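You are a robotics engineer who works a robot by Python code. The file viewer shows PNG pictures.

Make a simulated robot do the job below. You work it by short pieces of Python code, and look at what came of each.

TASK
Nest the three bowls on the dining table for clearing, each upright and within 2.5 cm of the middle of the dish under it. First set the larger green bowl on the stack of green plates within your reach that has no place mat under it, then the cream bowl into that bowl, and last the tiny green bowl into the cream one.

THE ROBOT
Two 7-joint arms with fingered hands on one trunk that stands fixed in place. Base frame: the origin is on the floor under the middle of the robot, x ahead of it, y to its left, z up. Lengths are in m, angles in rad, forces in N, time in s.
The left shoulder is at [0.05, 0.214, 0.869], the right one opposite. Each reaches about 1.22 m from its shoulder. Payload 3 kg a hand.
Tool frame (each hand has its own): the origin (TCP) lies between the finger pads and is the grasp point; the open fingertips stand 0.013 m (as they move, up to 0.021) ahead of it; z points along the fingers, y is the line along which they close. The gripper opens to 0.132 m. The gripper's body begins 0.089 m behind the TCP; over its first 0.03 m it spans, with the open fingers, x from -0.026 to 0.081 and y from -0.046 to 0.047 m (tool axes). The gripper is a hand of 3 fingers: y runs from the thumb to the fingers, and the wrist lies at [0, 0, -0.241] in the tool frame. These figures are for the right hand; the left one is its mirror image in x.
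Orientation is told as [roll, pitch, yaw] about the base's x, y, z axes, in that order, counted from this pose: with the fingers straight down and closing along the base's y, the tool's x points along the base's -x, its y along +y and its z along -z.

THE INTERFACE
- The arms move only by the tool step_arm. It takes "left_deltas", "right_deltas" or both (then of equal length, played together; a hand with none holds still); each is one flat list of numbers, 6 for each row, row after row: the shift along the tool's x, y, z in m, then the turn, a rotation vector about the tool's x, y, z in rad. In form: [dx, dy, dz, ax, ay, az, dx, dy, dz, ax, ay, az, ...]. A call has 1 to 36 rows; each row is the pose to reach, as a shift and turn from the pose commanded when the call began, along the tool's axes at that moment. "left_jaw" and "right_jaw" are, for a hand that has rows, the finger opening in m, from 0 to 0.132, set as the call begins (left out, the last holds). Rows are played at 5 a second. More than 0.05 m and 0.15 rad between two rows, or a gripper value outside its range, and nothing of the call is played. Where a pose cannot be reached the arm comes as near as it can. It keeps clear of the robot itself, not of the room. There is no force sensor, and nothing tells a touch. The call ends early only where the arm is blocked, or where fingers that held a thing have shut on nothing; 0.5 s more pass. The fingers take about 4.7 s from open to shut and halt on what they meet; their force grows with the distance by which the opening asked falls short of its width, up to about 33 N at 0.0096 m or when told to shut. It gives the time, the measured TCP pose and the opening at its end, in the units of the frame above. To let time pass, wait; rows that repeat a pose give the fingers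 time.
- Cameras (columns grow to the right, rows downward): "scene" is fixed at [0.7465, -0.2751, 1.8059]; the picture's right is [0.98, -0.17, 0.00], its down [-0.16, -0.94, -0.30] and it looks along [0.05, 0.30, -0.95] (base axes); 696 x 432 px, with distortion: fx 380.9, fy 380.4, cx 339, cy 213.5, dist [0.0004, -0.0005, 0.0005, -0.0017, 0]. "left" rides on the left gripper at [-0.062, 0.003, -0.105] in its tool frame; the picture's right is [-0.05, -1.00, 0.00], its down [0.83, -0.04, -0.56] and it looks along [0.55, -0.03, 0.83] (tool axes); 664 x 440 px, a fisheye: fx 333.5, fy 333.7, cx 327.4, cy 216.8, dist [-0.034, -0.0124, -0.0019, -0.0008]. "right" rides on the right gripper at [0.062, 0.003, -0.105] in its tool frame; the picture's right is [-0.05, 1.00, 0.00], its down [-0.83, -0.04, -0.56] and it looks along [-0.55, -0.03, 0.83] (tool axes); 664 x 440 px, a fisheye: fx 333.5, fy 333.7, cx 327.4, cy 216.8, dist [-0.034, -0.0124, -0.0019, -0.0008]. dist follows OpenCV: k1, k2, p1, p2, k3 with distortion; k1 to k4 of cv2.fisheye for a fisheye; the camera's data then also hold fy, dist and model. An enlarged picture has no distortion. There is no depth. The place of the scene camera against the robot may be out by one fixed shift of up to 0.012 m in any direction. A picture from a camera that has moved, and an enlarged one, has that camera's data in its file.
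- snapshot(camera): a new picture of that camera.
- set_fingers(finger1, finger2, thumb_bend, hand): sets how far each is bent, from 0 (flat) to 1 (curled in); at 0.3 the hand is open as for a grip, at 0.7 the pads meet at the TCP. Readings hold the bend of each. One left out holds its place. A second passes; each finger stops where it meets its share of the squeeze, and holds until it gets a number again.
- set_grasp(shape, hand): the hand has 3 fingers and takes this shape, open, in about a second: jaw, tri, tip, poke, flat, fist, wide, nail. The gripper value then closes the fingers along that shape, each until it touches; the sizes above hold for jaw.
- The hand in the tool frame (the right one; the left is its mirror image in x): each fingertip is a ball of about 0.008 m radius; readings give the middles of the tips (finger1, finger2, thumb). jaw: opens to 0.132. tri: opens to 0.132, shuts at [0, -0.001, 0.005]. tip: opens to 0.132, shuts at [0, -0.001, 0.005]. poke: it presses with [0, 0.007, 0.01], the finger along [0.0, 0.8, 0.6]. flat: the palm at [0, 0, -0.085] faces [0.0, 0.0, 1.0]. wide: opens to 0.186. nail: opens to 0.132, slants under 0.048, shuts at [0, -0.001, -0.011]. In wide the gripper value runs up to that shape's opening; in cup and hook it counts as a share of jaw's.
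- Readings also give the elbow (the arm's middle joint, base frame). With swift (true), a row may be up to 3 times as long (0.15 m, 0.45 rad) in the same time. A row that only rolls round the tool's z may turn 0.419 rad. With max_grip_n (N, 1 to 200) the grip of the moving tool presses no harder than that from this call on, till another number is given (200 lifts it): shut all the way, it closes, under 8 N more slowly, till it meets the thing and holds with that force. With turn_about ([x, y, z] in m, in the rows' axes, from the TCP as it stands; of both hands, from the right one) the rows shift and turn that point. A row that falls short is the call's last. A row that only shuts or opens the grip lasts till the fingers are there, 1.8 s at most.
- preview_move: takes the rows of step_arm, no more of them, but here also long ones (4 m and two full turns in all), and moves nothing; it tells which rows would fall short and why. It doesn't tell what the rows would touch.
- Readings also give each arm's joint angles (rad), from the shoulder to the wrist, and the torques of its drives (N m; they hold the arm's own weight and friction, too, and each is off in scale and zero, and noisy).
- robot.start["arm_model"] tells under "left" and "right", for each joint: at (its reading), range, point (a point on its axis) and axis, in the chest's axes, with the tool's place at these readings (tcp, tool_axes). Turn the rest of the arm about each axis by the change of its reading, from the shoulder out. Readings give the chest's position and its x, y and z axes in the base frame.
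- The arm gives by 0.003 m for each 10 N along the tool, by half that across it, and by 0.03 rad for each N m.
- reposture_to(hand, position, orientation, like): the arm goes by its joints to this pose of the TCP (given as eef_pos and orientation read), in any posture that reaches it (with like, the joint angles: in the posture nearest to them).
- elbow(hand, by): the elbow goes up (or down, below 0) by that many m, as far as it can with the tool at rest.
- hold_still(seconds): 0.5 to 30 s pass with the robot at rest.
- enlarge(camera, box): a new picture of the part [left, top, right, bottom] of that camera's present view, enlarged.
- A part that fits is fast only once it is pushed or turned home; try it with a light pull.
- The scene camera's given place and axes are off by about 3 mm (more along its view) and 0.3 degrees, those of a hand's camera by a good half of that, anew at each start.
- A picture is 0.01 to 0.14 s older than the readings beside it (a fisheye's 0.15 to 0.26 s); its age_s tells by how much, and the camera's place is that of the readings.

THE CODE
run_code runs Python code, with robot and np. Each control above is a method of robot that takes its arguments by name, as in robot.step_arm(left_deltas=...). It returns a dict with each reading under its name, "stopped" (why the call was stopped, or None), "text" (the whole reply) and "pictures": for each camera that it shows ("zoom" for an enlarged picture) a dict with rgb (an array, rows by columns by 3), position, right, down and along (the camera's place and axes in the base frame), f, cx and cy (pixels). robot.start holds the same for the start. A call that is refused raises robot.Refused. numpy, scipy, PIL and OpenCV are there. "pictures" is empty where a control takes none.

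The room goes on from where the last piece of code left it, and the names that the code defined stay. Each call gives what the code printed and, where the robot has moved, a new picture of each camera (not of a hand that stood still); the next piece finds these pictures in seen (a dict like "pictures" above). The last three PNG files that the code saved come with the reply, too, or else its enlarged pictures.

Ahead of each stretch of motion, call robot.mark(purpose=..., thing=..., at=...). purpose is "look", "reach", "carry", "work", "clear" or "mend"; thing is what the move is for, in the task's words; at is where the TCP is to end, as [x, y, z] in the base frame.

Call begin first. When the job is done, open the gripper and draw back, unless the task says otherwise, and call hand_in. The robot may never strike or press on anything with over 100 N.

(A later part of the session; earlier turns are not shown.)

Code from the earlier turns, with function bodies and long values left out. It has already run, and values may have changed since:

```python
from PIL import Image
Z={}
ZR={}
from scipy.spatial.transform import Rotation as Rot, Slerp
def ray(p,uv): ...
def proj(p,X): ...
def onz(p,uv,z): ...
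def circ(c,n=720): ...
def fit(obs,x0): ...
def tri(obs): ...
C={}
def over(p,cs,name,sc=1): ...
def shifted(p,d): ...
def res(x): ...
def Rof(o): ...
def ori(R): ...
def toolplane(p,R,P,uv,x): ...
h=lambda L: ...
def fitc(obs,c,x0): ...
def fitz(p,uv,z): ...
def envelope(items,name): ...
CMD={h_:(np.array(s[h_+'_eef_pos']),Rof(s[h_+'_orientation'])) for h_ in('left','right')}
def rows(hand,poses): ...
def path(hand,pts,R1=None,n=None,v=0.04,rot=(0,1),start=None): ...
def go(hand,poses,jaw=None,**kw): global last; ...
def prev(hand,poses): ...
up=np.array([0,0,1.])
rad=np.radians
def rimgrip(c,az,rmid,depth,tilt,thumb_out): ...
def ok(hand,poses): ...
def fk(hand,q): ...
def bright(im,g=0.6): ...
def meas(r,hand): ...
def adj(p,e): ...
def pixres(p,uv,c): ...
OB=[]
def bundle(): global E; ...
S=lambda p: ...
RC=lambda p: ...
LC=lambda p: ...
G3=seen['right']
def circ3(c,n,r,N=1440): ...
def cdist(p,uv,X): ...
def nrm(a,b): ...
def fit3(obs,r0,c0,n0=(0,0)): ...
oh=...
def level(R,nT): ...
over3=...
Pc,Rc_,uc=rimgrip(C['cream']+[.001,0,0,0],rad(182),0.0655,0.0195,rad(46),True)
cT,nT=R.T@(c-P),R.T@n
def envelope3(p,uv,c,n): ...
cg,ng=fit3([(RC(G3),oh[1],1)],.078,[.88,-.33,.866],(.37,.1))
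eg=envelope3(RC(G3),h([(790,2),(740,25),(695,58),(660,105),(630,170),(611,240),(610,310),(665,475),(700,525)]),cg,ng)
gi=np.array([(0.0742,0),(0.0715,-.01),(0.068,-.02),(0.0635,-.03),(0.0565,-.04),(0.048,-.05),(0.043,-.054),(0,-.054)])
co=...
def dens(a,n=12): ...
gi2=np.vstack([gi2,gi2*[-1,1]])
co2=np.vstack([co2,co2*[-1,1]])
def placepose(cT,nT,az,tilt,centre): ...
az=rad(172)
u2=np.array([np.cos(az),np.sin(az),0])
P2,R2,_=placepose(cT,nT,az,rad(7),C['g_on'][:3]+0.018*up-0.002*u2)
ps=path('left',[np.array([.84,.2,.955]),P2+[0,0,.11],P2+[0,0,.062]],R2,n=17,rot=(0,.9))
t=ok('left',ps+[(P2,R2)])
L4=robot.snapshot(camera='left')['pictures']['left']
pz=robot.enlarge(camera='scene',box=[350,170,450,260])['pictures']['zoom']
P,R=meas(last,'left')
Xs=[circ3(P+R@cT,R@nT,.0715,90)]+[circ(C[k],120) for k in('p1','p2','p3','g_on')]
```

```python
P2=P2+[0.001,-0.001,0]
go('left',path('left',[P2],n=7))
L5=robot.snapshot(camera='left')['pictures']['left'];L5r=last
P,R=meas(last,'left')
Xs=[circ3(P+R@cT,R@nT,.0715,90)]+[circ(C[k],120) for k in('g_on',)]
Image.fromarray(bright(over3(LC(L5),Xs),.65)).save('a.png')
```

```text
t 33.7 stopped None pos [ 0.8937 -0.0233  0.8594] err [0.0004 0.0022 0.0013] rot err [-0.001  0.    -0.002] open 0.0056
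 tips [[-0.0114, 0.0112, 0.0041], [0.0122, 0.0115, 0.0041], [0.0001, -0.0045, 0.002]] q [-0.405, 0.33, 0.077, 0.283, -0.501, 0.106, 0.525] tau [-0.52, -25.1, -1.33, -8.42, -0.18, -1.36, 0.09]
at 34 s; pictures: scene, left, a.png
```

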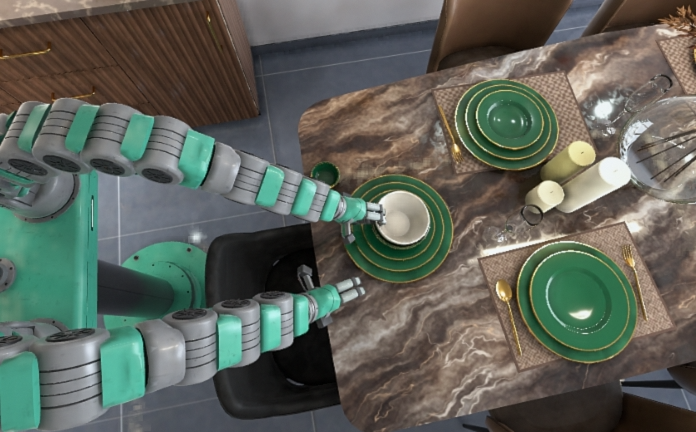

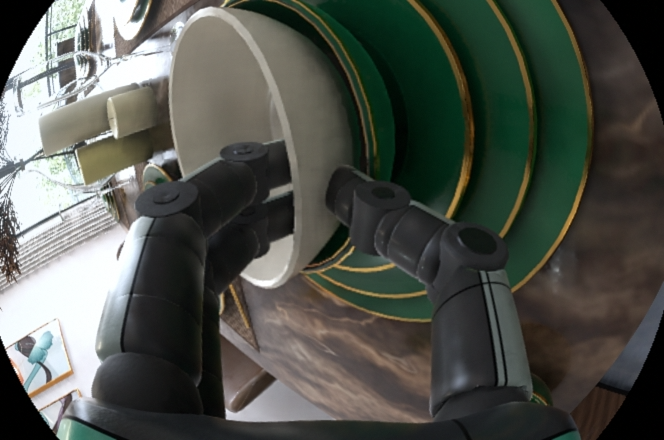

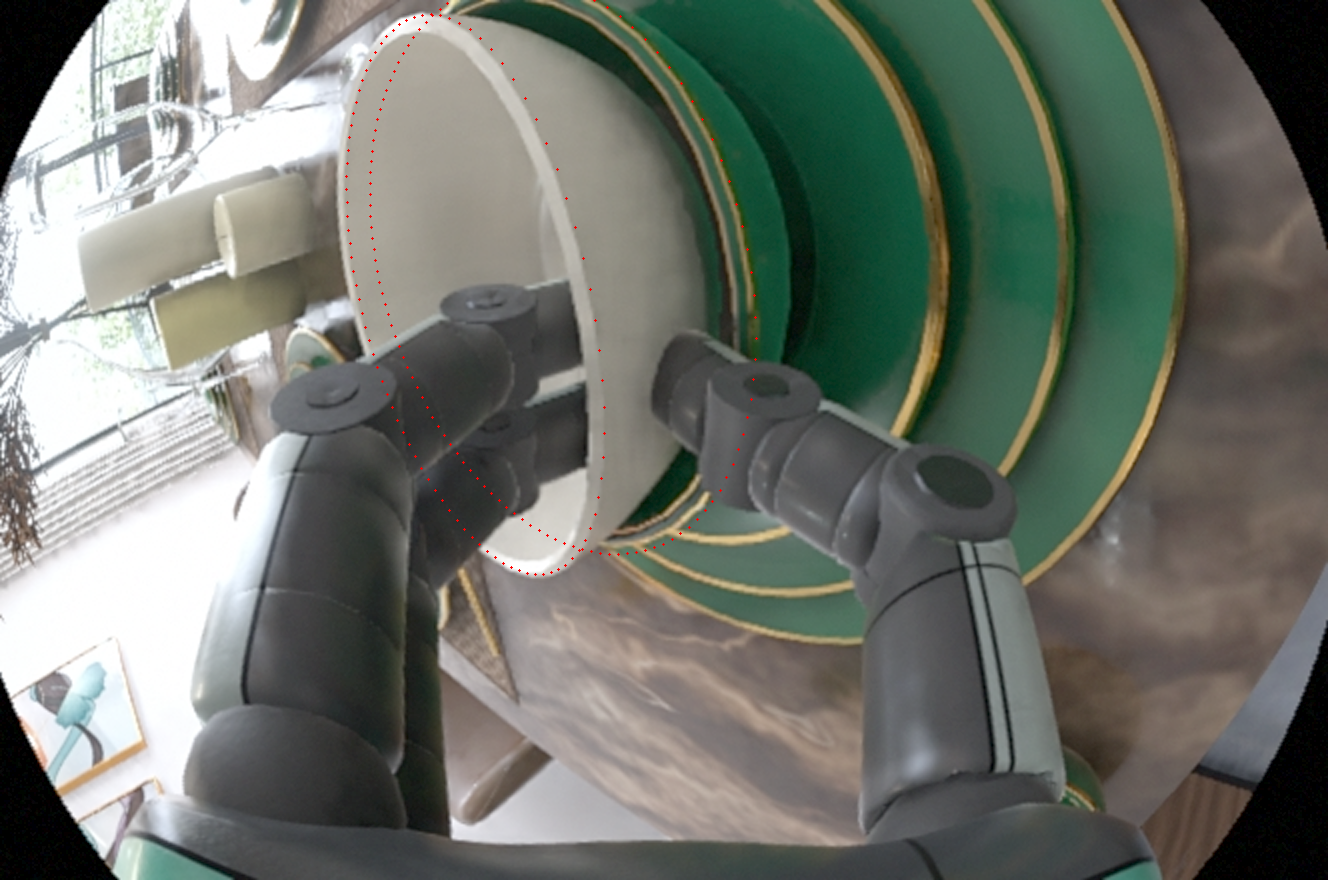

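```python
ci=dens(np.array([(0.0715,0),(0.068,0),(0.0663,-.01),(0.064,-.02),(0.0605,-.03),(0.0553,-.04),(0.0465,-.05),(0.037,-.056)]),15)
def tiny_r(d):return np.interp(d,[0,.006,.018,.027,.037],[.0422,.041,.0367,.0305,.022])
def handR(az,pitch,spin):
    u=np.array([np.cos(az),np.sin(az),0]);z=-(np.cos(pitch)*up+np.sin(pitch)*u)
    y=np.cross(u,up);R=np.c_[np.cross(y,z),y,z]
    return R@Rot.from_rotvec([0,0,spin]).as_matrix()
def fingers(yt,yf):
    out=[]
    for x,y in ((-.012,yf[0]),(.012,yf[1])):
        f=(y-.026)/.048;out.append(np.array([[x,y,.010],[x,.0385+f*.0295,-.014],[x,.047+f*.010,-.047]]))
    f=(-yt-.0268)/.048;out.append(np.array([[0,yt,.009],[0,-.035-f*.037,-.014],[0,-.0525-f*.0065,-.045]]))
    return out
from scipy.optimize import brentq
def tinygrip(R,dep,off):
    P=np.r_[off,-dep]-R@[0,0,.010]
    def g(y,x):
        X=P+R@[x,y,.010];return np.hypot(*X[:2])-tiny_r(-X[2])-.0083
    yf=[brentq(g,.02,.08,args=(x,)) for x in(-.012,.012)];yt=brentq(g,-.08,-.02,args=(0,))
    return P,yt,yf
def clear(P,R,yt,yf):
    o=[]
    for F in fingers(yt,yf):
        Q=P+dens(F,10)@R.T;rr=np.r_[np.linspace(.008,.009,10),np.linspace(.009,.0105,10)]
        q=np.c_[np.hypot(Q[:,0],Q[:,1]),Q[:,2]]
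        D=np.linalg.norm(q[:,None]-ci[None],axis=2).min(1)
        o.append((D-rr).min())
    return np.array(o)
for pitch in (26,30):
  for spin in (-10,0,10):
    R=handR(np.pi,rad(pitch),rad(spin));P,yt,yf=tinygrip(R,.0095,[0.002,0])
    deps=[-(P+R@F[0])[2] for F in fingers(yt,yf)]
    best=max(((clear(P+[dx,dy,-.019],R,yt,yf).min(),dx,dy) for dx in np.arange(0,.0121,.002) for dy in np.arange(-.006,.0061,.001)))
    print(pitch,spin,np.round([yt,*yf],4),'depths',np.round(deps,4),'best',np.round(best,4),clear(P+[best[1],best[2],-.019],R,yt,yf).round(4))
for hand,az in (('left',165),('right',191)):
    for pitch in (25,27,29,31,33):
        R=handR(rad(az),rad(pitch),0);u=np.array([np.cos(rad(az)),np.sin(rad(az)),0])
        P=np.array([.957,-.033,.859-.0285])-0.008*u-R@[0,0,.01]
        t=ok(hand,[(P+.07*up+.02*u,R),(P,R)]);print(hand,pitch,t[:140])
        if t.startswith('every'):break
```

```text
26 -10 [-0.0491  0.047   0.0449] depths [0.0079 0.0181 0.0049] best [0.0026 0.008  0.    ] [0.0026 0.0028 0.0027]
26 0 [-0.048   0.048   0.0453] depths [0.0042 0.0148 0.0086] best [ 0.0031  0.002  -0.001 ] [0.0049 0.0031 0.0032]
26 10 [-0.0472  0.049   0.046 ] depths [0.0006 0.0112 0.0122] best [0.0028 0.004  0.    ] [0.0034 0.0035 0.0028]
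30 -10 [-0.0493  0.0471  0.0443] depths [0.0077 0.0193 0.0044] best [0.0019 0.01   0.    ] [0.0022 0.0019 0.0021]
30 0 [-0.048   0.0482  0.0451] depths [0.0035 0.0155 0.0086] best [ 0.0028  0.006  -0.001 ] [0.0037 0.0033 0.0028]
30 10 [-0.047   0.0494  0.046 ] depths [-0.0007  0.0114  0.0127] best [0.002 0.004 0.001] [0.0029 0.0025 0.002 ]
left 25 left hand would fall short: row 1, 2 (row 1: the arm can't take that pose from this posture; short by 0.005 m and 0.07 rad; no clear posture
left 27 left hand would fall short: row 2 (row 2: the arm can't take that pose from this posture; short by 0.024 m and 0.0 rad; no clear posture rea
left 29 every row is in reach
right 25 right hand would fall short: row 2 (row 2: the arm would meet the other arm; short by 0.01 m and 0.0 rad; no clear posture reaches the last 
right 27 every row is in reach
at 34 s; pictures: scene
```

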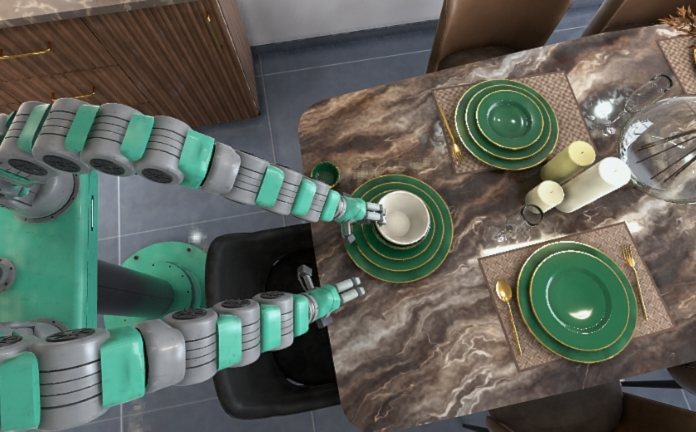

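```python
P0,Rq=CMD['left']
offs=[(0,.001),(0,.003),(.001,.006),(.002,.009),(.004,.012),(.008,.015),(.014,.022),(.022,.033),(.027,.040)]
ps=[(P0+a*u2+b*up,Rq) for a,b in offs]
robot.mark(purpose='clear',thing='cream bowl',at=[float(x) for x in ps[-1][0]])
go('left',ps,jaw=0.026)
L6=robot.snapshot(camera='left')['pictures']['left'];L6r=last
Z['c_on']=pz=robot.enlarge(camera='scene',box=[360,180,440,255])['pictures']['zoom']
C['c_on']=np.array([.958,-.033,.859,.0715])
Xs=[circ(C[k],120) for k in('g_on','c_on')]
Image.fromarray(bright(over3(LC(L6),Xs),.75)).save('a.png');Image.fromarray(over3(S(pz),Xs)).save('b.png')
```

```text
t 36.7 stopped None pos [ 0.8671 -0.0218  0.8962] err [ 0.0006 -0.0001 -0.0019] rot err [ 0.001 -0.005 -0.003] open 0.0267
 tips [[-0.012, 0.0212, 0.0055], [0.0121, 0.0213, 0.005], [0.0002, -0.0223, 0.0042]] q [-0.368, 0.29, 0.038, 0.318, -0.518, 0.101, 0.59] tau [-0.13, -18.95, -0.87, -3.63, -0.15, -0.67, -0.01]
at 37 s; pictures: scene, left, a.png, b.png
```

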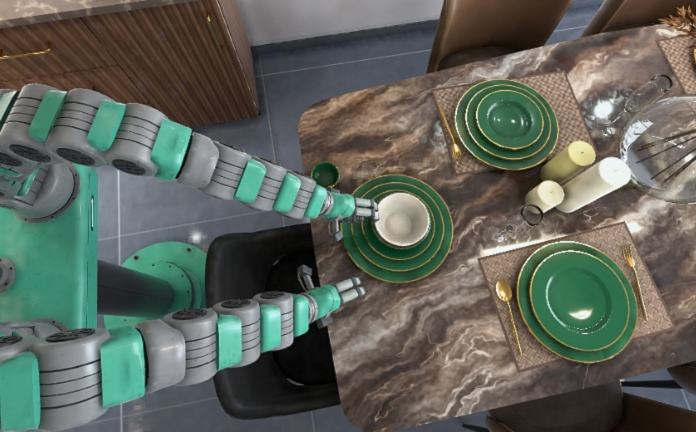

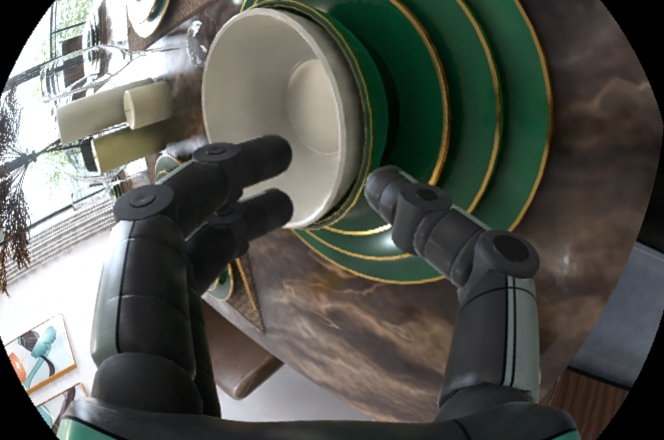

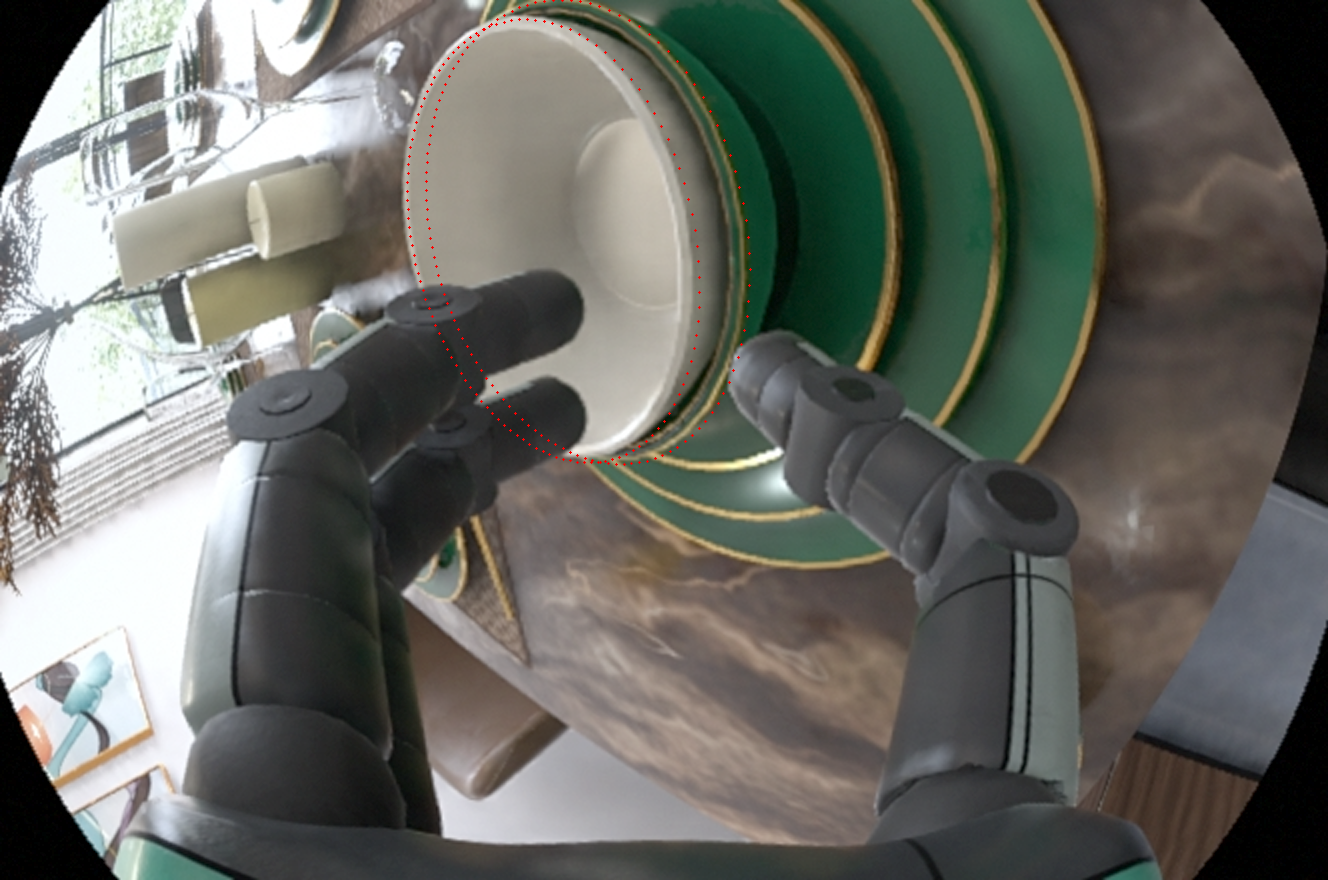

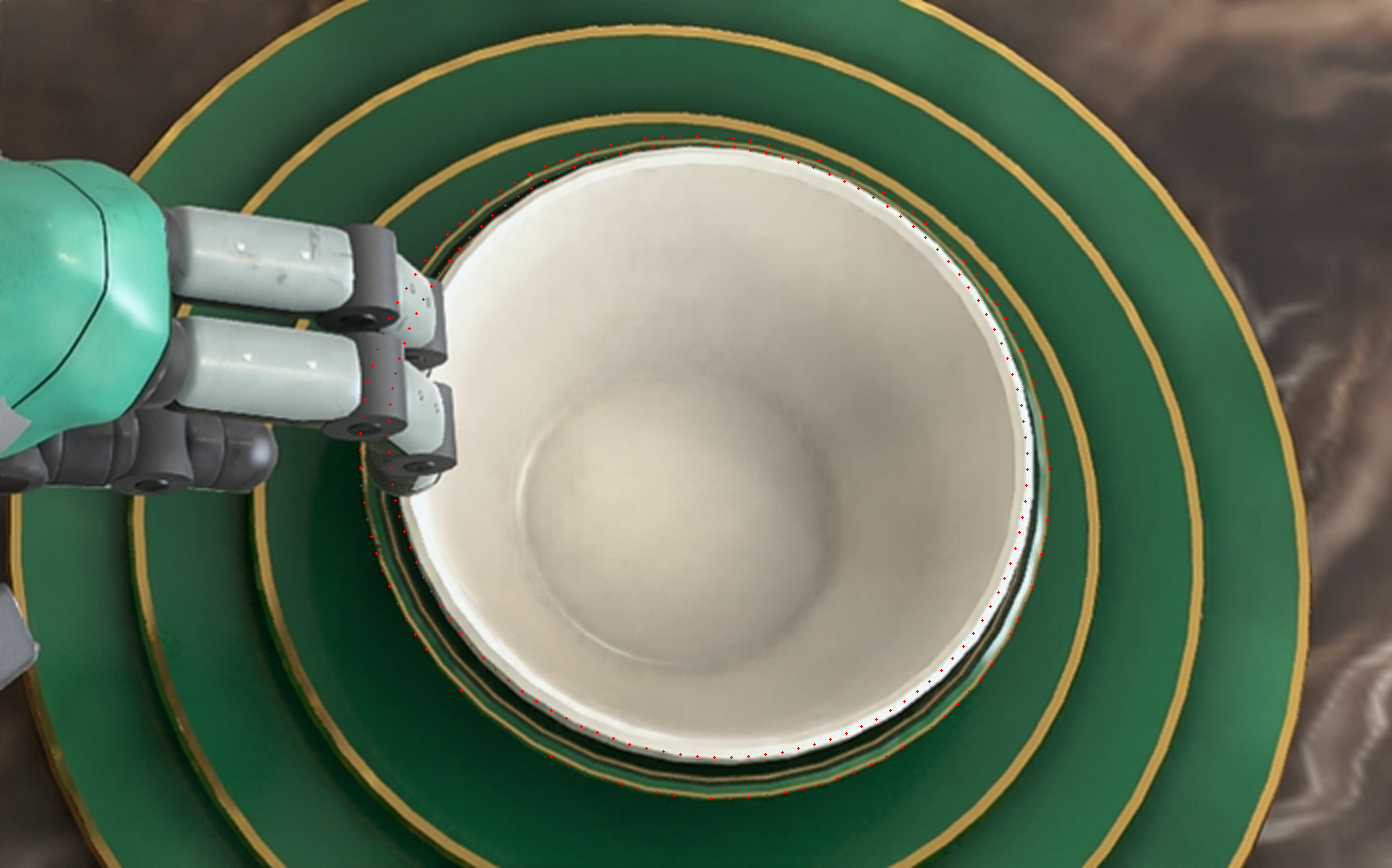

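```python
l6=h([(403,190),(415,100),(455,40),(520,14),(590,40),(645,105),(682,200),(692,290),(680,375),(640,435),(590,456),(418,280)])
s6=h([(700,146),(900,212),(1034,460),(940,678),(730,763),(500,672),(402,510),(450,272),(560,178)])
c,n=fit3([(LC(L6),l6,1),(S(Z['c_on']),s6,3)],.0715,C['c_on'][:3]);C['c_on'][:3]=c
print('floor',fitc([(LC(L6),h([(574,200),(590,140),(625,119),(595,275),(660,307)])),(S(Z['c_on']),h([(522,510),(680,668),(840,520),(680,372)]))],C['c_on'],[.8,.04]))
Rt=handR(rad(172),rad(30),rad(-2))
Pt,yt,yf=tinygrip(Rt,.0105,[0.002,0]);Pt=Pt+C['tiny'][:3];print(Pt,yt,yf)
ps=path('left',[Pt+[-.01,-.03,.14],Pt+[-.012,0,.06]],Rt,n=17,rot=(0,1))
t=ok('left',ps+[(Pt,Rt)]);print(t)
print(max(np.linalg.norm(Rot.from_matrix(a[1]@b[1].T).as_rotvec()) for a,b in zip(ps,ps[1:])))
if t.startswith('every') and n[2]>.995:
    robot.mark(purpose='reach',thing='tiny green bowl',at=[float(x) for x in Pt])
    go('left',ps,jaw=0.104)
    L7=robot.snapshot(camera='left')['pictures']['left'];L7r=last
    Image.fromarray(bright(over3(LC(L7),[circ(C['tiny'],60)]),.75)).save('a.png')
```

```text
c [ 0.9591 -0.0347  0.86  ] n [0.001 0.011 1.   ] tilt 0.6 rms 0.41
floor (array([0.8028, 0.0365]), np.float64(0.0011))
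[0.7853993  0.15086868 0.79209432] -0.04817320654394347 [0.04754177507626841, 0.04436703961336419]
every row is in reach
0.14228524227851078
t 40.5 stopped None pos [0.7729 0.1523 0.8511] err [-0.0005  0.0014 -0.001 ] rot err [ 0.004  0.003 -0.003] open 0.1043
 tips [[-0.0114, 0.0601, 0.0062], [0.0124, 0.0597, 0.0051], [0.0003, -0.061, 0.0052]] q [-0.124, 0.232, 0.061, 0.412, -0.129, 0.093, 1.599] tau [0.21, -18.97, -0.33, -4.43, -0.09, -0.48, 0.05]
at 41 s; pictures: scene, left, a.png
```

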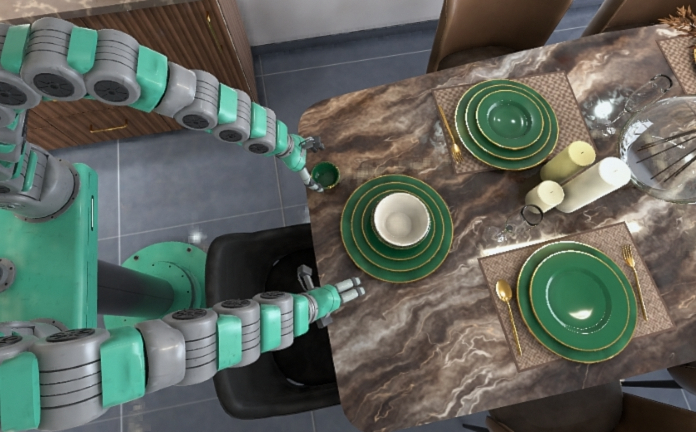

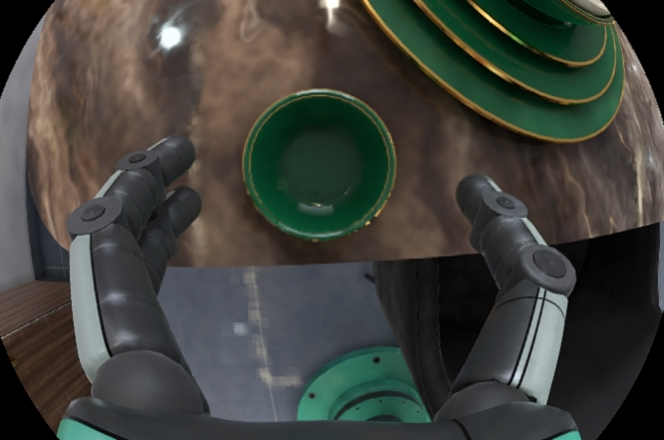

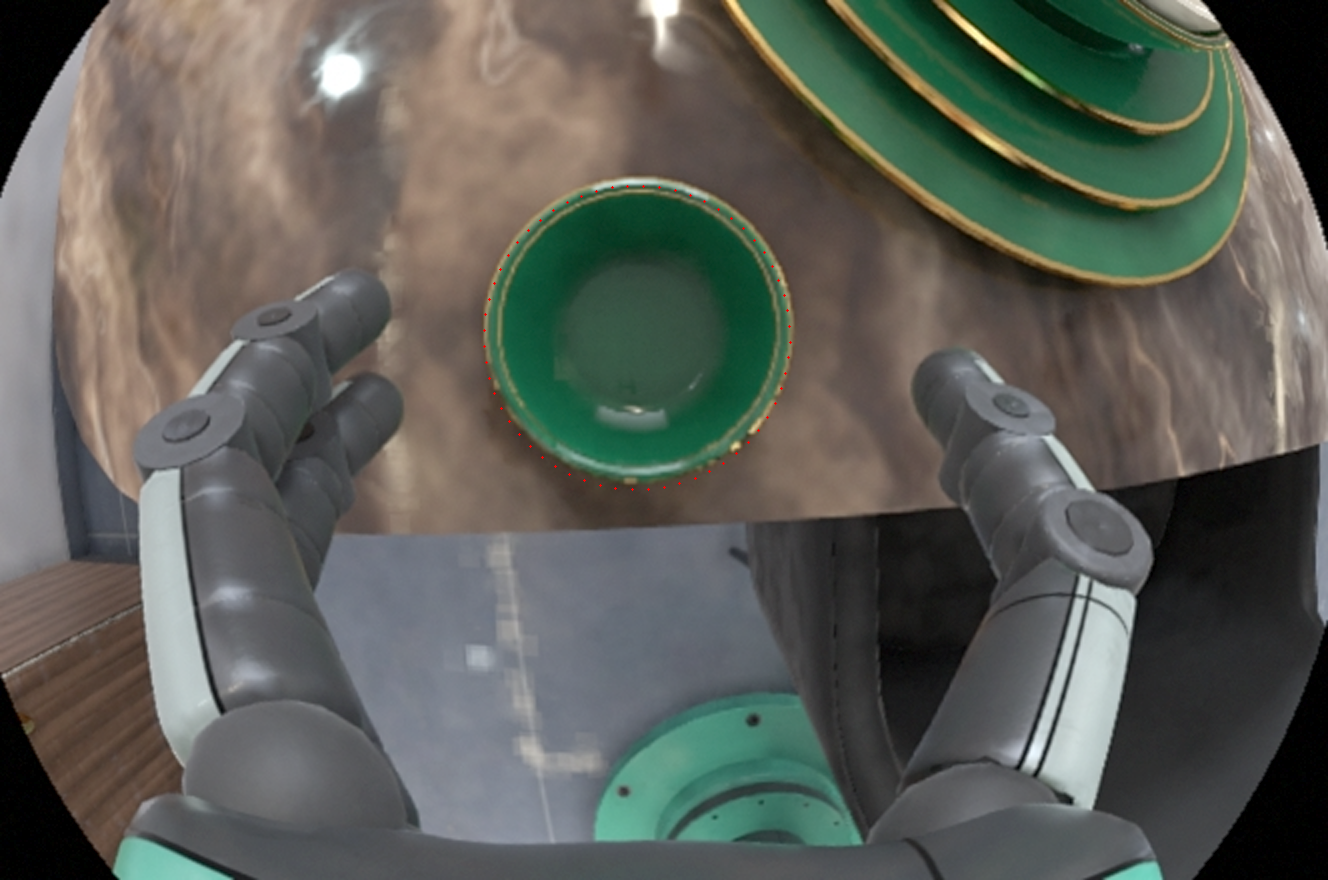

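```python
P,R=meas(L7r,'left')
print(toolplane(LC(L7),R,P,h([(1100,527),(1010,404)]),-0.0115));print(toolplane(LC(L7),R,P,h([(186,425),(273,316)]),-0.023))
l7=h([(485,332),(640,177),(795,330),(640,485),(530,222),(750,222),(750,440),(531,440)])
OB.append(('tiny','left',L7,l7,1.0))
OB.append(('tiny','left',L4,h([(1050,656),(1105,672),(1136,725),(1115,770),(1072,787)]),1.5))
OB.append(('c_on','left',L6,l6,1.5));OB.append(('c_on','scene',Z['c_on'],s6,2.0))
OB.append(('p1','left',L7,h([(728,4),(800,100),(900,185),(1000,246),(1135,285),(1210,255),(1248,170)]),1.5))
OB.append(('p1','left',L4,h([(1090,4),(1145,140),(1168,260),(1130,405),(1025,515),(800,548),(700,505)]),1.5))
bundle()
print(fitz(LC(L7),l7,C['tiny'][2]))
print('mat',tri([(S(Z['plates']),(597,317)),(RC(ZR['plates']),(123,600))]))
```

```text
[[-0.0115     -0.06572062 -0.04956063]
 [-0.0115     -0.06547465 -0.0162883 ]]
[[-0.023       0.05589878 -0.05039892]
 [-0.023       0.05964161 -0.01832539]]
{'scene': array([ 0.0031,  0.0034, -0.0008, -0.0039,  0.0037,  0.0079]), 'right': array([ 0.0025, -0.0004,  0.0007, -0.001 , -0.0032,  0.0057]), 'left': array([ 0.    ,  0.0016,  0.    , -0.0009,  0.002 ,  0.0003])} rms 0.7714323928709446
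c_on [ 0.96   -0.0342  0.861   0.0716] [0.0009 0.0006 0.0013 0.0003]
cream [0.8864 0.3312 0.8239 0.0716] [0.001  0.0005 0.0011 0.0002]
green [ 0.8792 -0.3577  0.8178  0.0781] [0.0008 0.0005 0.0012 0.0002]
p1 [ 0.9607 -0.0311  0.7781  0.1567] [0.0008 0.0006 0.0011 0.0004]
p2 [ 0.9604 -0.0319  0.7895  0.1274] [0.0009 0.0006 0.0011 0.0004]
p3 [ 0.9607 -0.0318  0.801   0.0997] [0.0009 0.0006 0.0011 0.0003]
tiny [0.7895 0.1503 0.7951 0.0423] [0.0008 0.0006 0.0011 0.0002]
[0.7896522  0.15023461 0.79506499 0.04250467]
mat (array([ 1.1635959 , -0.15844074,  0.76020252]), [np.float64(0.000641979119962453), np.float64(0.000641979119962461)])
at 41 s; pictures: none, as the robot has not moved
```

```python
print(last['left_bend'])
def fingers(yt,yf):
    out=[]
    for x,y in ((-.012,yf[0]),(.012,yf[1])):
        f=(y-.026)/.034;out.append(np.array([[x,y,.0055],[x,.0385+f*.0215+.0007,-.018],[x,.047+f*.009+.001,-.050]]))
    f=(-yt-.0268)/.034;out.append(np.array([[0,yt,.005],[0,-.035-f*.030-.0007,-.017],[0,-.0525-f*.0125-.001,-.049]]))
    return out
def tinygrip(R,dep,off):
    P=np.r_[off,-dep]-R@[0,0,.0055]
    def g(y,x):
        X=P+R@[x,y,.0055];return np.hypot(*X[:2])-tiny_r(-X[2])-.0083
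    yf=[brentq(g,.02,.08,args=(x,)) for x in(-.012,.012)];yt=brentq(g,-.08,-.02,args=(0,))
    return P,yt,yf
for roll in (-3,0,3):
  for spin in (-8,0):
    R=handR(np.pi,rad(30),rad(spin))@Rot.from_rotvec([rad(roll),0,0]).as_matrix();P,yt,yf=tinygrip(R,.0095,[0.002,0])
    deps=[-(P+R@F[0])[2] for F in fingers(yt,yf)]
    print(roll,spin,'depths',np.round(deps,4))
    for hh in (0,.005,.01):
        best=max(((clear(P+[dx,dy,-.020+hh],R,yt,yf).min(),dx,dy) for dx in np.arange(0,.0101,.002) for dy in np.arange(-.006,.0061,.001)))
        print('   h',hh,np.round(best,4),'open',clear(P+[best[1],best[2],-.020+hh],R,-.052,[.051,.051]).round(4))
```

```text
[0.39, 0.38, 0.39]
-3 -8 depths [0.0047 0.0165 0.0079]
   h 0 [0.0011 0.01   0.001 ] open [-0.0012 -0.0019 -0.0013]
   h 0.005 [0.0027 0.01   0.001 ] open [ 0.0004  0.0005 -0.0001]
   h 0.01 [0.0041 0.01   0.001 ] open [0.0018 0.0021 0.0009]
-3 0 depths [0.0013 0.0134 0.0112]
   h 0 [0.0001 0.008  0.002 ] open [-0.0011 -0.0028 -0.0026]
   h 0.005 [0.0021 0.008  0.002 ] open [ 0.0004 -0.0005 -0.0008]
   h 0.01 [0.0034 0.006  0.002 ] open [0.0022 0.0006 0.0006]
0 -8 depths [0.0069 0.0185 0.0056]
   h 0 [ 0.0008  0.01   -0.001 ] open [-0.0006 -0.0019 -0.0018]
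   h 0.005 [ 0.0022  0.01   -0.001 ] open [ 0.0011  0.0007 -0.0002]
   h 0.01 [0.0039 0.01   0.    ] open [0.0018 0.0011 0.0019]
0 0 depths [0.0035 0.0155 0.0091]
   h 0 [0.0008 0.01   0.    ] open [-0.0013 -0.0021 -0.0017]
   h 0.005 [0.0024 0.01   0.    ] open [ 0.0003  0.0002 -0.0003]
   h 0.01 [0.004 0.01  0.   ] open [0.0015 0.002  0.0008]
3 -8 depths [0.0089 0.0205 0.0033]
   h 0 [-0.0004  0.01   -0.003 ] open [-0.0003 -0.0018 -0.0023]
   h 0.005 [ 0.0016  0.01   -0.002 ] open [ 0.0009 -0.0007  0.0002]
   h 0.01 [ 0.0034  0.01   -0.002 ] open [0.0025 0.0009 0.0014]
3 0 depths [0.0057 0.0175 0.0069]
   h 0 [ 0.0008  0.01   -0.002 ] open [-0.0008 -0.0018 -0.0016]
   h 0.005 [ 0.0025  0.01   -0.001 ] open [-0.     -0.      0.0007]
   h 0.01 [ 0.0041  0.01   -0.001 ] open [0.0014 0.0013 0.0016]
at 41 s; pictures: none, as the robot has not moved
```

```python
Rt=handR(rad(172),rad(30),rad(-3))@Rot.from_rotvec([rad(1),0,0]).as_matrix()
Pt,yt,yf=tinygrip(Rt,.0095,[0.002,0]);print([-(Pt+Rt@F[0])[2] for F in fingers(yt,yf)],yt,yf)
Pt=Pt+C['tiny'][:3]+[0,-.001,0]
robot.mark(purpose='reach',thing='tiny green bowl',at=[float(x) for x in Pt])
go('left',path('left',[Pt+[-.003,0,.025],Pt],Rt,n=5),jaw=0.098)
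go('left',[CMD['left']],jaw=0.0,max_grip_n=10)
L8=robot.snapshot(camera='left')['pictures']['left'];L8r=last
P,R=meas(last,'left');print((P+np.array(last['left_fingertips'])@R.T-C['tiny'][:3]).round(4))
Image.fromarray(bright(over3(LC(L8),[circ(C['tiny'],60)]),.75)).save('a.png')
```

```text
[np.float64(0.00546551428447233), np.float64(0.01732999485030313), np.float64(0.007045596163777229)] -0.048977049740123596 [0.0474170517933699, 0.04453238643262945]
t 42.0 stopped None pos [0.7873 0.1503 0.7915] err [-0.0015  0.0005  0.0012] rot err [ 0.004 -0.003 -0.002] open 0.0956
 tips [[-0.012, 0.057, 0.0053], [0.0114, 0.0569, 0.0053], [0.0002, -0.0576, 0.0041]] q [-0.138, 0.274, 0.086, 0.403, -0.119, 0.059, 1.569] tau [0.77, -18.91, -0.62, -3.97, -0.04, -0.3, 0.05]
t 44.2 stopped None pos [0.7873 0.1504 0.7913] err [-0.0015  0.0006  0.001 ] rot err [ 0.004 -0.003 -0.002] open 0.0694
 tips [[-0.0117, 0.0433, 0.0052], [0.0119, 0.0392, 0.0048], [-0.0004, -0.046, 0.0042]] q [-0.138, 0.274, 0.086, 0.403, -0.119, 0.059, 1.569] tau [0.19, -20.49, -0.77, -5.16, 0.0, -0.73, -0.01]
[[ 0.015   0.0419 -0.004 ]
 [-0.006   0.0395 -0.0153]
 [-0.0046 -0.046  -0.0055]]
at 44 s; pictures: scene, left, a.png
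```

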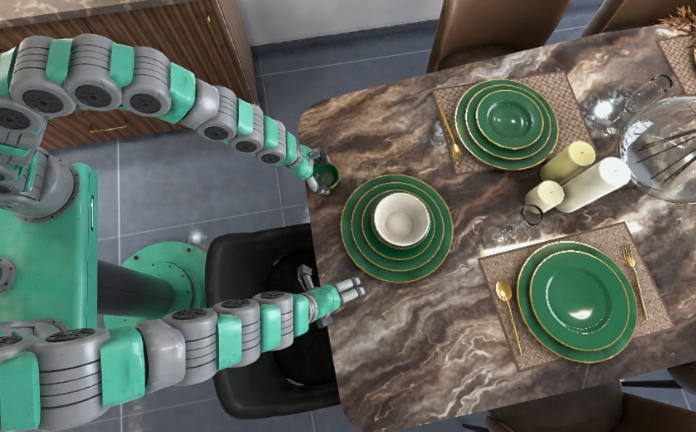

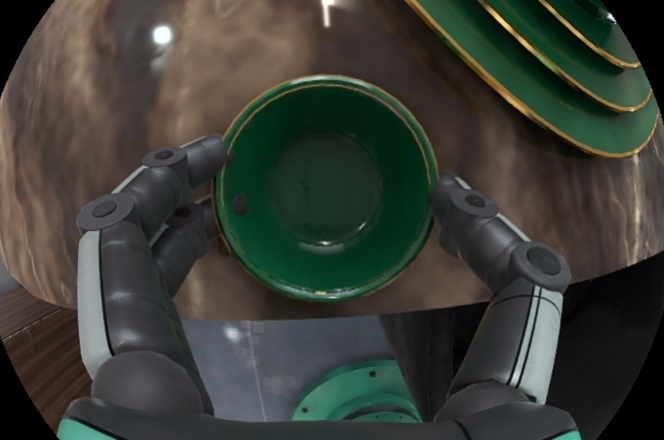

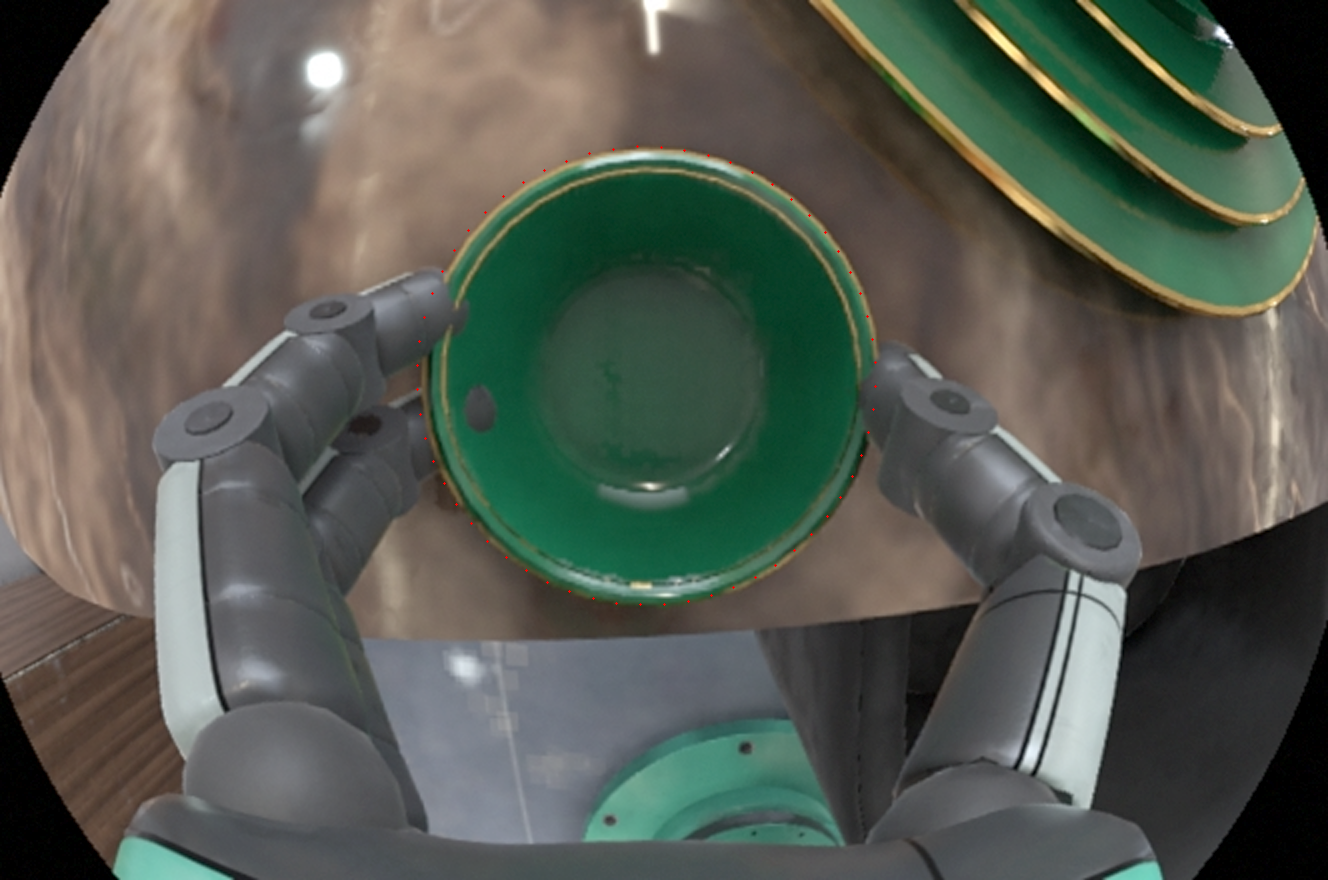

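```python
P,R=meas(L8r,'left');cT,nT=R.T@(C['tiny'][:3]-P),R.T@up
robot.mark(purpose='carry',thing='tiny green bowl',at=[0.963,-0.035,0.841])
go('left',path('left',[Pt+[0,0,.025],Pt+[.004,-.004,.045]],n=5))
L9=robot.snapshot(camera='left')['pictures']['left'];L9r=last
P,R=meas(last,'left')
Image.fromarray(bright(over3(LC(L9),[circ3(P+R@cT,R@nT,.0423,60)]),.75)).save('a.png')
```

```text
t 45.7 stopped None pos [0.7923 0.1471 0.8349] err [-0.0005  0.0013 -0.0004] rot err [ 0.004 -0.003 -0.002] open 0.0693
 tips [[-0.0117, 0.0433, 0.0052], [0.0119, 0.0392, 0.0048], [-0.0004, -0.046, 0.0042]] q [-0.14, 0.255, 0.079, 0.393, -0.105, 0.094, 1.567] tau [-0.59, -20.8, -0.81, -5.42, -0.05, -0.87, -0.11]
at 46 s; pictures: scene, left, a.png
```

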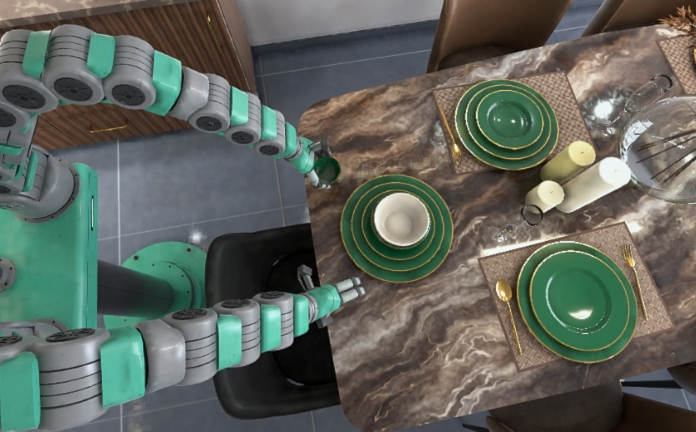

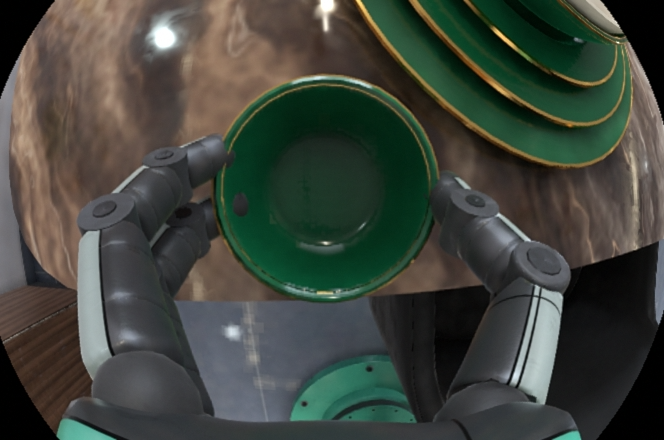

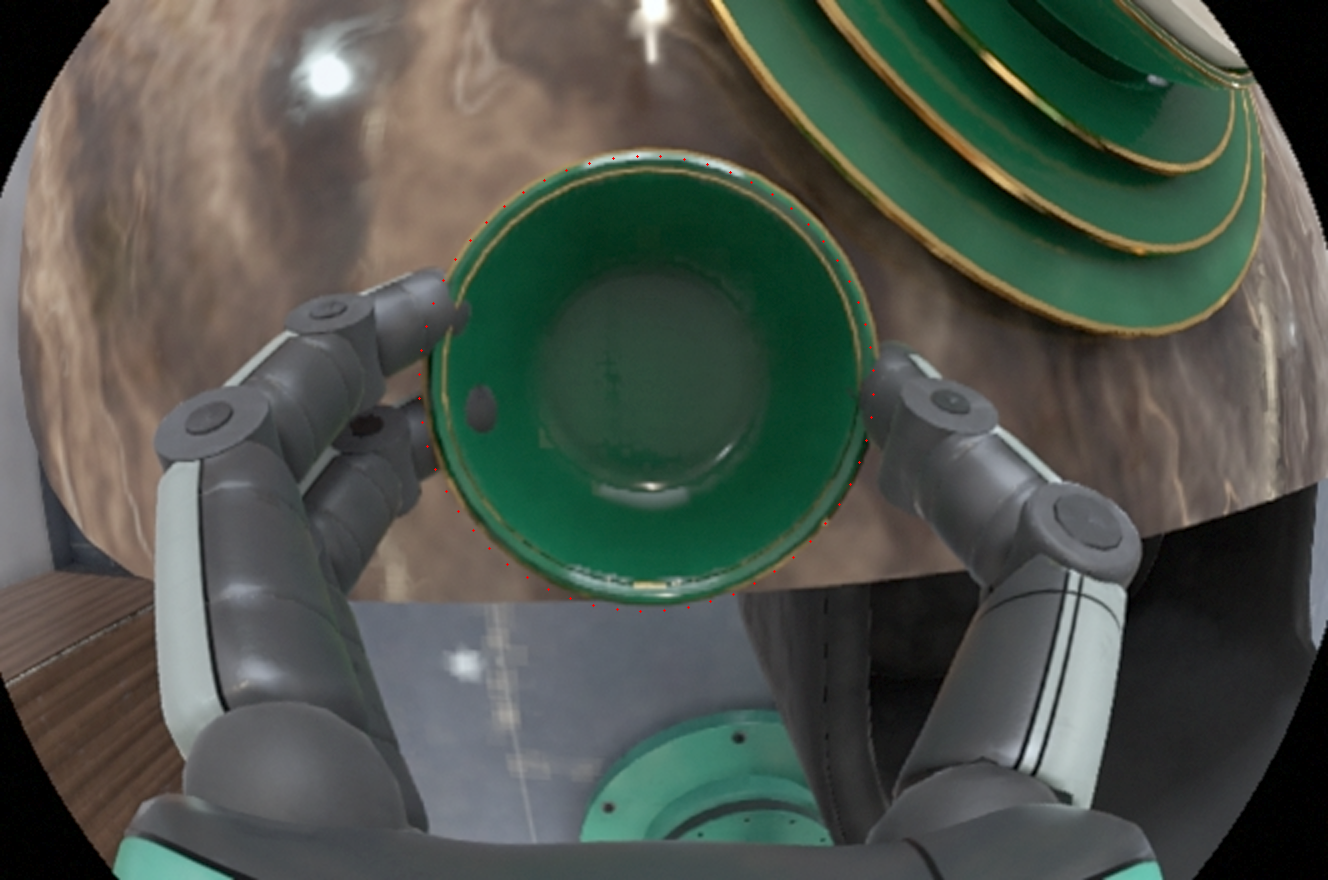

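```python
print(toolplane(LC(L9),R,P,h([(1088,522),(950,401)]),-0.0115));print(toolplane(LC(L9),R,P,h([(209,417),(328,309)]),-0.023))
print(fingers(-.046,[.0433,.0392]))
R3=Rot.from_rotvec([0,0,rad(-7)]).as_matrix()@CMD['left'][1]
u3=np.array([np.cos(rad(165)),np.sin(rad(165)),0]);v3=np.cross(u3,up)
cc=C['c_on'][:3]
for dx in (.004,.007):
  for dy in (0,.001,.002,.003):
    rel=-dx*u3+dy*v3-0.0205*up-R3@cT
    print(dx,dy,clear(rel,R3,-.046,[.0433,.0392]).round(4),'open+4mm',clear(rel+.004*up,R3,-.051,[.05,.05]).round(4))
P3=cc-0.0065*u3+0.002*v3-0.019*up-R3@cT
H3=P3+0.062*up+0.012*u3
ps=path('left',[np.array([.82,.11,.93]),H3+[-.02,.02,.04],H3],R3,n=14)
print(P3,ok('left',ps+[(P3+.03*up+.003*u3,R3),(P3,R3),(P3-.008*u3,R3)]))
print(np.array([p+R_@cT-cc for p,R_ in ps]).round(3))
```

```text
[[-0.0115     -0.0615194  -0.04797917]
 [-0.0115     -0.05005995 -0.01656525]]
[[-0.023       0.05521516 -0.04817887]
 [-0.023       0.05202973 -0.01603636]]
[array([[-0.012     ,  0.0433    ,  0.0055    ],
       [-0.012     ,  0.05013971, -0.018     ],
       [-0.012     ,  0.05257941, -0.05      ]]), array([[ 0.012     ,  0.0392    ,  0.0055    ],
       [ 0.012     ,  0.04754706, -0.018     ],
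       [ 0.012     ,  0.05149412, -0.05      ]]), array([[ 0.        , -0.046     ,  0.005     ],
       [ 0.        , -0.05264118, -0.017     ],
       [ 0.        , -0.06055882, -0.049     ]])]
0.004 0 [ 0.0071 -0.0006  0.0025] open+4mm [ 0.003  -0.0025  0.0006]
0.004 0.001 [ 0.0062 -0.0013  0.0034] open+4mm [ 0.0021 -0.0033  0.0016]
0.004 0.002 [ 0.0052 -0.002   0.0043] open+4mm [ 0.0012 -0.0042  0.0025]
0.004 0.003 [ 0.0042 -0.0027  0.0052] open+4mm [ 0.0003 -0.0049  0.0035]
0.007 0 [0.0068 0.0008 0.003 ] open+4mm [ 0.0022 -0.0012  0.0009]
0.007 0.001 [0.006  0.     0.0039] open+4mm [ 0.0013 -0.0021  0.0019]
0.007 0.002 [ 0.005  -0.0008  0.0048] open+4mm [ 0.0005 -0.003   0.0029]
0.007 0.003 [ 0.004  -0.0015  0.0057] open+4mm [-0.0005 -0.0038  0.0038]
[ 0.96457598 -0.03360813  0.83823625] left hand would fall short: row 17 (row 17: the arm can't take that pose from this posture; short by 0.006 m and 0.0 rad; no clear posture reaches the last pose from here; it does with the tool turned by [0.122, -0.209, 0.105] rad about the base axes)
[[-0.164  0.178 -0.018]
 [-0.16   0.174 -0.008]
 [-0.155  0.167  0.008]
 [-0.146  0.156  0.027]
 [-0.134  0.141  0.047]
 [-0.117  0.123  0.063]
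 [-0.098  0.102  0.074]
 [-0.077  0.079  0.078]
 [-0.056  0.057  0.078]
 [-0.038  0.038  0.073]
 [-0.023  0.022  0.065]
 [-0.012  0.011  0.055]
 [-0.007  0.005  0.046]
 [-0.005  0.003  0.043]]
at 46 s; pictures: scene
```

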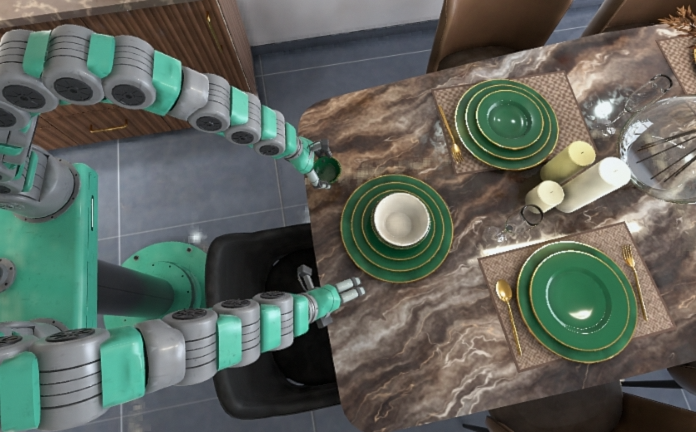

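```python
R3=Rot.from_rotvec(-rad(2)*v3).as_matrix()@Rot.from_rotvec([0,0,rad(-7)]).as_matrix()@CMD['left'][1]
print('pitch',np.degrees(np.arccos(-R3[2,2])))
P3=cc-0.007*u3-0.0015*v3-0.0185*up-R3@cT
H3=P3+0.062*up+0.012*u3
ps=path('left',[np.array([.82,.11,.93]),H3+[-.02,.02,.04],H3],R3,n=14)
t=ok('left',ps+[(P3+.03*up+.003*u3,R3),(P3,R3),(P3-.008*u3,R3)]);print(P3,t)
if t.startswith('every'):
    robot.mark(purpose='carry',thing='tiny green bowl',at=[float(x) for x in P3])
    go('left',ps)
    L10=robot.snapshot(camera='left')['pictures']['left'];L10r=last
    P,R=meas(last,'left')
    Image.fromarray(bright(over3(LC(L10),[circ3(P+R@cT,R@nT,.0423,60),circ(C['c_on'],120)]),.75)).save('a.png')
```

```text
pitch 32.066237240715395
[ 0.96428112 -0.03715258  0.8386616 ] every row is in reach
t 48.8 stopped None pos [ 0.9547 -0.0335  0.9006] err [ 0.002   0.0005 -0.0001] rot err [ 0.001 -0.002 -0.004] open 0.0693
 tips [[-0.0117, 0.0433, 0.0052], [0.0119, 0.0392, 0.0048], [-0.0004, -0.046, 0.0042]] q [-0.286, 0.442, 0.017, 0.042, 0.016, 0.363, 1.6] tau [0.17, -25.27, -0.51, -11.63, 0.07, -0.24, -0.01]
at 49 s; pictures: scene, left, a.png
```

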